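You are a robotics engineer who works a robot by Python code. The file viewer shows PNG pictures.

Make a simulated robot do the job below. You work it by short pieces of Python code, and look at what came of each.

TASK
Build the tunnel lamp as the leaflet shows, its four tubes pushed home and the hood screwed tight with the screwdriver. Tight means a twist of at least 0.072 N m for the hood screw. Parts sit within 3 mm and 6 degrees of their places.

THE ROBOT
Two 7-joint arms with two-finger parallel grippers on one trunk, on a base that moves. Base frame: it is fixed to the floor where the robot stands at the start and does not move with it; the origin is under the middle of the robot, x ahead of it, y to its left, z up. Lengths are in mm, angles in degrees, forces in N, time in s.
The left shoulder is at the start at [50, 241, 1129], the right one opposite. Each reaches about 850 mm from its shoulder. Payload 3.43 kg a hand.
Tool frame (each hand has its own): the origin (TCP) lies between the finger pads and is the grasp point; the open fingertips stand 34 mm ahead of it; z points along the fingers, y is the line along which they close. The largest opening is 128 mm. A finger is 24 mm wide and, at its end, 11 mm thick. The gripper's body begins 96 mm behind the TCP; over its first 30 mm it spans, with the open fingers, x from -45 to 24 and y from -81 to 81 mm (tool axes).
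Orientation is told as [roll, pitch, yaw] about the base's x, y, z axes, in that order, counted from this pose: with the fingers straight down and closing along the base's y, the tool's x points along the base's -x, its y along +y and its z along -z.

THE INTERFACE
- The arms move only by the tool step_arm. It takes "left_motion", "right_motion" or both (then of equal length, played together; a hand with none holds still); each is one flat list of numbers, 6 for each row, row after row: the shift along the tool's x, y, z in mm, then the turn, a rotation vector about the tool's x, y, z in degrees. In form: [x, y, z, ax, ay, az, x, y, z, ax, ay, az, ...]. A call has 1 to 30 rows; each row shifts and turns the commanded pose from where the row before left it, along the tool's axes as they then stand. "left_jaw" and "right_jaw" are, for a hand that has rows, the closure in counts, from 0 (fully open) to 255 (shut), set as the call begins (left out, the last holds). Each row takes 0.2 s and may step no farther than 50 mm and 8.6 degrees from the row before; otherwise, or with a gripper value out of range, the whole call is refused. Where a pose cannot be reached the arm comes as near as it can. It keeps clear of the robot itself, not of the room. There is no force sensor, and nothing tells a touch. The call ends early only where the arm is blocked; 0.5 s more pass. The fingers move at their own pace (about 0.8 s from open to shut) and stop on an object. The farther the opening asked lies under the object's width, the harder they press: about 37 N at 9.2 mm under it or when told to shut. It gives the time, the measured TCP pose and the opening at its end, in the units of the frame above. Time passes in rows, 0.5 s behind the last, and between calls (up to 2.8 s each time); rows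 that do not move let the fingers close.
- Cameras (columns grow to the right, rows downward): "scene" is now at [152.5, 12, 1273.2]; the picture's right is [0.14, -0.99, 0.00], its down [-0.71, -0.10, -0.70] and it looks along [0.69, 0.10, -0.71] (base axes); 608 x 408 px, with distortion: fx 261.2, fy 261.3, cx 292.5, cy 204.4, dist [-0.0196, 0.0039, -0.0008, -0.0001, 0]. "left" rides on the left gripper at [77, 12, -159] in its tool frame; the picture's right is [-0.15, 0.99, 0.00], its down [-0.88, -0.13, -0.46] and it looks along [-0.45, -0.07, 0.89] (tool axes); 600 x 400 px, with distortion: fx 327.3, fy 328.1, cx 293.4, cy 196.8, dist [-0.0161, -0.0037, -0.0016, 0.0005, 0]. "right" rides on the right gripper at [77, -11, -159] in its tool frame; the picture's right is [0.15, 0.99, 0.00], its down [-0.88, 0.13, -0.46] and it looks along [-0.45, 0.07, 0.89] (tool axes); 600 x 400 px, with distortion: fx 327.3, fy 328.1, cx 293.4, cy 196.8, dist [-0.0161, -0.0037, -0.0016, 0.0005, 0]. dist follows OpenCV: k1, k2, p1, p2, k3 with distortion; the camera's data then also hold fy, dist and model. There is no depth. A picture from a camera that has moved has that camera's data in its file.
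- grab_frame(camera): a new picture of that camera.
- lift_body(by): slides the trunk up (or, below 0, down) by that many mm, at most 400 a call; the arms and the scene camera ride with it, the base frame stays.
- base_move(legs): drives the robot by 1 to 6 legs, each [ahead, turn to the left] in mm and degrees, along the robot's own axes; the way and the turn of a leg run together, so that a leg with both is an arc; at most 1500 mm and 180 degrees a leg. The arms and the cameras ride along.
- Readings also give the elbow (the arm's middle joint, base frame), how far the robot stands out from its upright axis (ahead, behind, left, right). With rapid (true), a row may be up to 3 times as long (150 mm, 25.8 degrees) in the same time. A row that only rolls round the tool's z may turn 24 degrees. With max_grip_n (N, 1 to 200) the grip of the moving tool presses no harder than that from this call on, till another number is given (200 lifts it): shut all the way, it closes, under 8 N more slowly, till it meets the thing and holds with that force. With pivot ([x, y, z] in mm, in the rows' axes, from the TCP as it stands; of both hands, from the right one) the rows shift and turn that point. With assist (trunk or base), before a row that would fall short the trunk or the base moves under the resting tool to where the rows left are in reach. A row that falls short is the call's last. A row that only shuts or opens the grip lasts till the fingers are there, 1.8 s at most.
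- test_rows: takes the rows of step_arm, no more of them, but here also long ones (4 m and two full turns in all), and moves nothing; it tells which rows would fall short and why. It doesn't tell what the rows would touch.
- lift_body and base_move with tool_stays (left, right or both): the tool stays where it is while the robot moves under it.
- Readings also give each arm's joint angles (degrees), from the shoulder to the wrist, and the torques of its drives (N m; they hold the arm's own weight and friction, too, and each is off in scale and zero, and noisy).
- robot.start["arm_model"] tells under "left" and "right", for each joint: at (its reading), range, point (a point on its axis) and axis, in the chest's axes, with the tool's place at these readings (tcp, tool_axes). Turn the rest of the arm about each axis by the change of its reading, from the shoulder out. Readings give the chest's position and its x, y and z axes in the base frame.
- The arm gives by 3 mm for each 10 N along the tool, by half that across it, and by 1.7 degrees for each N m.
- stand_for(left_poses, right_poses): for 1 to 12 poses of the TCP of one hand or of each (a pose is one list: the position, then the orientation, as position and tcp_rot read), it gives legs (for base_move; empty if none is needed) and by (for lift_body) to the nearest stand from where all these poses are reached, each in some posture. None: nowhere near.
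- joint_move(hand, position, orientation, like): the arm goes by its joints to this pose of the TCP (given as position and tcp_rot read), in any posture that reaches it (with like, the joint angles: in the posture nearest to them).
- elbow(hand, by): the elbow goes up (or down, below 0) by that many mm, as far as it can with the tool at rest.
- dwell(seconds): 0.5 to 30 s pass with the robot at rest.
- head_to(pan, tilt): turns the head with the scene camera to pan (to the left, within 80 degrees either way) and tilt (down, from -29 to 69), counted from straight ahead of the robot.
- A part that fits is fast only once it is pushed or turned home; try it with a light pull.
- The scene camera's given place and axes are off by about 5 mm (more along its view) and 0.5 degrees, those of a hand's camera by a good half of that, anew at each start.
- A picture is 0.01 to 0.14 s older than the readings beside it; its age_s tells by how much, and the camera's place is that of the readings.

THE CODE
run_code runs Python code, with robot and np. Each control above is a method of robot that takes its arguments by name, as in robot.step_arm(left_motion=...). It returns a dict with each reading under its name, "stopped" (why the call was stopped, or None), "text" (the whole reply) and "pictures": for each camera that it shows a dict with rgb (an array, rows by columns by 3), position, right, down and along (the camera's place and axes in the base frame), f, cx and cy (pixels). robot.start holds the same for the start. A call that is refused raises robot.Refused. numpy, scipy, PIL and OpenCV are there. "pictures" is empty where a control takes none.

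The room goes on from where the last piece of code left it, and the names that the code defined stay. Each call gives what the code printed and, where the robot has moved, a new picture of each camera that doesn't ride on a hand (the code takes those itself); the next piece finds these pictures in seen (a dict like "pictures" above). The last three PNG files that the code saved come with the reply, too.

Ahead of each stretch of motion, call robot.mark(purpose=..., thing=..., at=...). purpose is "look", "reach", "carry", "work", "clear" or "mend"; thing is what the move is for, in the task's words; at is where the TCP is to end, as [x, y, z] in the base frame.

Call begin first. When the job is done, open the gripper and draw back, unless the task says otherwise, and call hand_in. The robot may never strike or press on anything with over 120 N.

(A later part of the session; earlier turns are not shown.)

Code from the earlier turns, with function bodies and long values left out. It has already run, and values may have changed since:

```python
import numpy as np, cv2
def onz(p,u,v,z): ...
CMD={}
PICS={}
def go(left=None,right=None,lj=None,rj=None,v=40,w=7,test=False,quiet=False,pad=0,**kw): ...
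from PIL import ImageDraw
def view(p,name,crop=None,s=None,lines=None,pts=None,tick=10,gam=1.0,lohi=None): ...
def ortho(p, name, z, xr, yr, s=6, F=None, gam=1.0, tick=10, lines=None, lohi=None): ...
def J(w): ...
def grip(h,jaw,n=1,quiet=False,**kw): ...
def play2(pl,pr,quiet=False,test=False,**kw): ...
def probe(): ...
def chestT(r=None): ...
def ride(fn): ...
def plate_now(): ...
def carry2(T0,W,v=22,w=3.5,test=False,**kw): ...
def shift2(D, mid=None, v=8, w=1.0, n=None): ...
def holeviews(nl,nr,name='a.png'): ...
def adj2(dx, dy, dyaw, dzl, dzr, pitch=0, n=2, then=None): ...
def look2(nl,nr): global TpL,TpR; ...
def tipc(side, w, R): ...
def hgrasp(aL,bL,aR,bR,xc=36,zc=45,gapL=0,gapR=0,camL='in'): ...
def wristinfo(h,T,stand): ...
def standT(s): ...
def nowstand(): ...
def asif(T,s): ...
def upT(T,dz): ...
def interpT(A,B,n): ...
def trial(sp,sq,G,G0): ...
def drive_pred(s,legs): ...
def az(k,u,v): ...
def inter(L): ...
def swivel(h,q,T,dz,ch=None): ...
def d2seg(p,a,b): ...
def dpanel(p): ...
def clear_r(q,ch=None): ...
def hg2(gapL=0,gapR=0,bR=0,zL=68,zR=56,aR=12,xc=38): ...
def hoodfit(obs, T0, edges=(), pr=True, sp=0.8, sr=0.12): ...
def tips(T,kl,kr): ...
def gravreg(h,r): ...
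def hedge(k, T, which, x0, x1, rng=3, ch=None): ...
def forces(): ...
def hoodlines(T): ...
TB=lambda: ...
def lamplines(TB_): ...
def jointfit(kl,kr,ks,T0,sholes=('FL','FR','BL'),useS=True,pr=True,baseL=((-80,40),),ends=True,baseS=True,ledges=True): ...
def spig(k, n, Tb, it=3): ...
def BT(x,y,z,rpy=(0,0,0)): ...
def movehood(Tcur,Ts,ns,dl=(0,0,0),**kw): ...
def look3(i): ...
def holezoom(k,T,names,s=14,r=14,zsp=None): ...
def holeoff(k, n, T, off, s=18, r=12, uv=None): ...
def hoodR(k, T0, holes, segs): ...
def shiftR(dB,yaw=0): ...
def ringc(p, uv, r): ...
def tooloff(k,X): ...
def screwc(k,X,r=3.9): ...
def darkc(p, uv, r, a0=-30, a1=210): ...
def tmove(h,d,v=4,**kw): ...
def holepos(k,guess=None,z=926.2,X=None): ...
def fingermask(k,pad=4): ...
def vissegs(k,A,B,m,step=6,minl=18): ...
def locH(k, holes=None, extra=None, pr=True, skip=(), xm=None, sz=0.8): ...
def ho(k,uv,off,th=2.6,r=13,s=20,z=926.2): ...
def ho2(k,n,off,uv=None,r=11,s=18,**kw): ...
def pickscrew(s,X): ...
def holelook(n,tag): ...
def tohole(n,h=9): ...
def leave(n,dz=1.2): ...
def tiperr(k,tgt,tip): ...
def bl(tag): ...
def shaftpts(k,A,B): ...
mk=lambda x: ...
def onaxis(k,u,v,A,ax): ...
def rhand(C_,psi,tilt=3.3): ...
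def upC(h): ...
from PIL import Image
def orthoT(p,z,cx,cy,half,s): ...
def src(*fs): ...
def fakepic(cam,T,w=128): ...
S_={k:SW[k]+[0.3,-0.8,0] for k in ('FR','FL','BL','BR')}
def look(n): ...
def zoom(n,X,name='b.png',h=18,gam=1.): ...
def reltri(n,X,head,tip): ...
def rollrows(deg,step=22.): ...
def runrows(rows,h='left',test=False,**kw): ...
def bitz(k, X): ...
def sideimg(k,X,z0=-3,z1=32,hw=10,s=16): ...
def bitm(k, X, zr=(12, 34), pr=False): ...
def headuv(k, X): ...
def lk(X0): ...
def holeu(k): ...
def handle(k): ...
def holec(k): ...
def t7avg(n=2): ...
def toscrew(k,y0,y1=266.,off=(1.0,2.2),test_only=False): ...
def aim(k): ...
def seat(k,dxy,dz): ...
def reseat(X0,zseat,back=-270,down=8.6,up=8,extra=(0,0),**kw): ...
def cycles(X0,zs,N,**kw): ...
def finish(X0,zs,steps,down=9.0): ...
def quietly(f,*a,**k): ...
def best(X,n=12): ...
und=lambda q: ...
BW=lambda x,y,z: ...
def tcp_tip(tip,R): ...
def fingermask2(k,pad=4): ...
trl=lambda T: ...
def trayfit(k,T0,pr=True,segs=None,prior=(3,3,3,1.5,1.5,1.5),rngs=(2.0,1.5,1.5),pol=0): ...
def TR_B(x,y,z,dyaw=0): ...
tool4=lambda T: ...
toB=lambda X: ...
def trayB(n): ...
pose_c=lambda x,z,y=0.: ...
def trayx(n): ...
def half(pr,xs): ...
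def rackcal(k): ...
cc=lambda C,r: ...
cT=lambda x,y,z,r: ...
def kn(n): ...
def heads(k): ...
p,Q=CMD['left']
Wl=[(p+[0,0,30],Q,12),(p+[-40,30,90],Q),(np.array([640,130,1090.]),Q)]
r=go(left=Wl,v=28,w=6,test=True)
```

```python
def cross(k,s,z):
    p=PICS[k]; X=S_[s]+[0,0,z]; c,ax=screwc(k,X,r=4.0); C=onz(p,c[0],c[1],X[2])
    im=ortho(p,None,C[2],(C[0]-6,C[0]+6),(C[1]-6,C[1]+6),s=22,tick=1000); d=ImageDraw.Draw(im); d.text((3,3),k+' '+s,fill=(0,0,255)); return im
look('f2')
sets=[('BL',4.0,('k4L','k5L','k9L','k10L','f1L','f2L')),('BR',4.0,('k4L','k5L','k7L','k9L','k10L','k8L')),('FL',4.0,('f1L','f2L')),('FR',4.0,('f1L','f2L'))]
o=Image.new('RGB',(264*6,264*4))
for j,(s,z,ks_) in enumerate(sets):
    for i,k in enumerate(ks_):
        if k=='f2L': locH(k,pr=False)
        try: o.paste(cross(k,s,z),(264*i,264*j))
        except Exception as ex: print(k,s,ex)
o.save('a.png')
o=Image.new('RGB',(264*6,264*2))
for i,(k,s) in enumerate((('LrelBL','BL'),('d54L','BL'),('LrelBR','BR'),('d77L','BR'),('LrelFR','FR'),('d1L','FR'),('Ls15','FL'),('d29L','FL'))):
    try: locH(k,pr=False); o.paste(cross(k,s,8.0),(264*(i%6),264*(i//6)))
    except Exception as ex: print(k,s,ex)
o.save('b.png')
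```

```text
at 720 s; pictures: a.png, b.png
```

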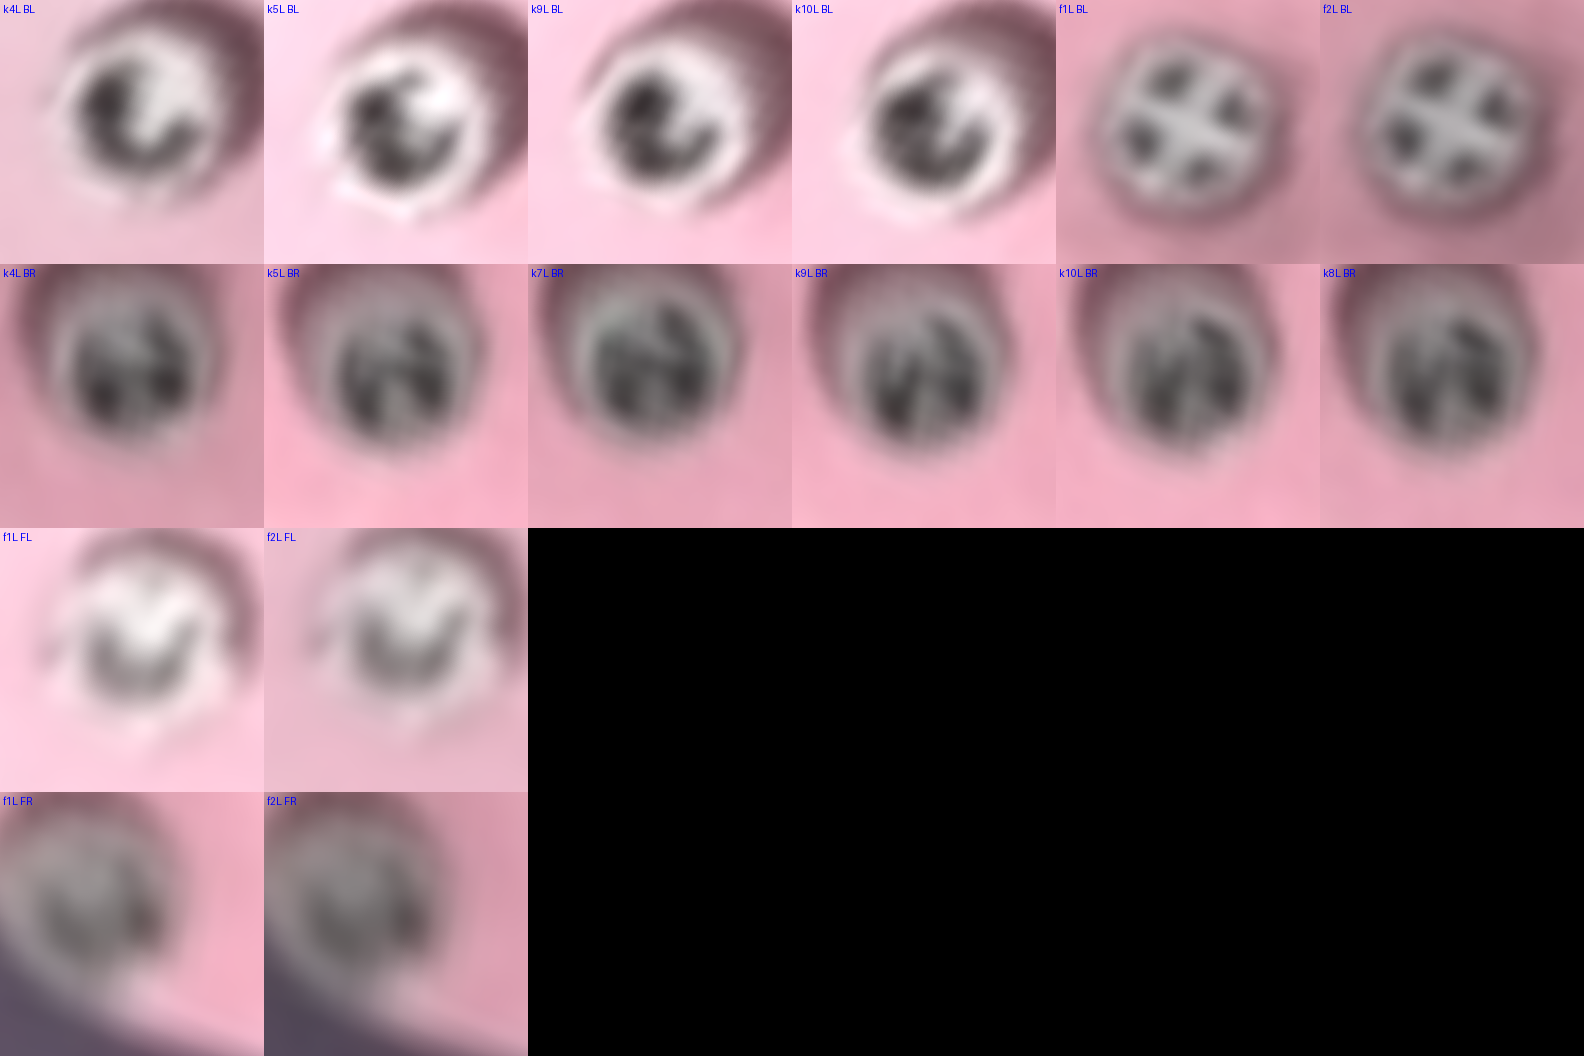

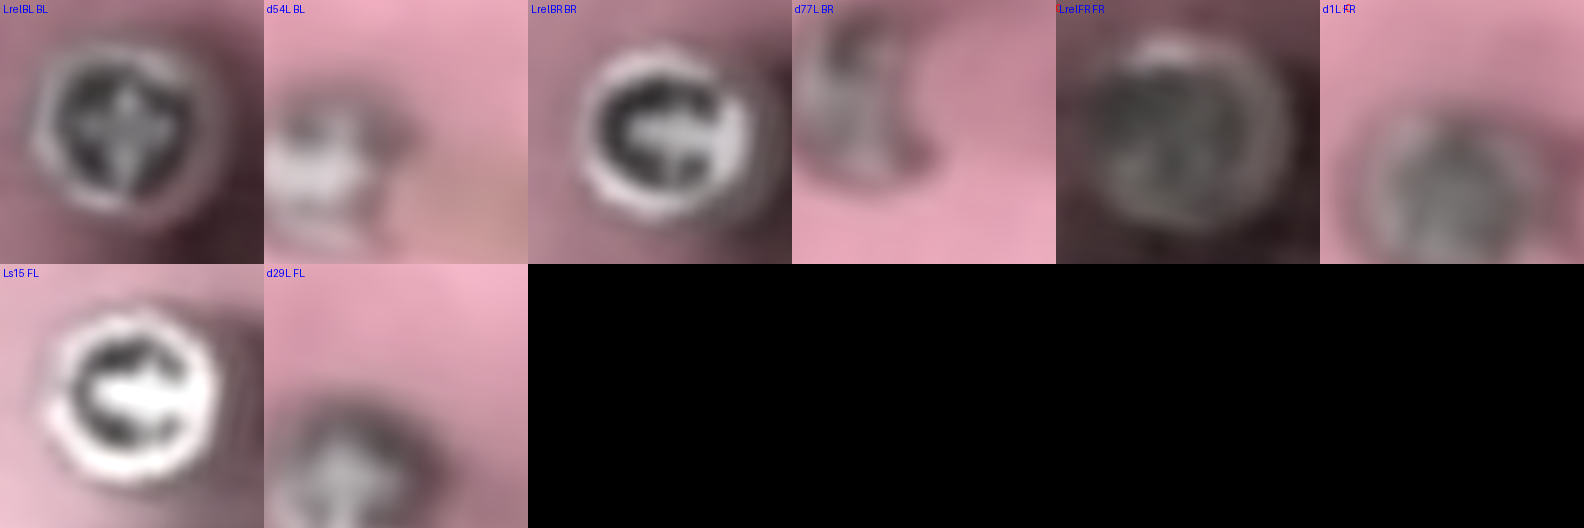

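Request:
hand_in()

```text
Handed in.
```

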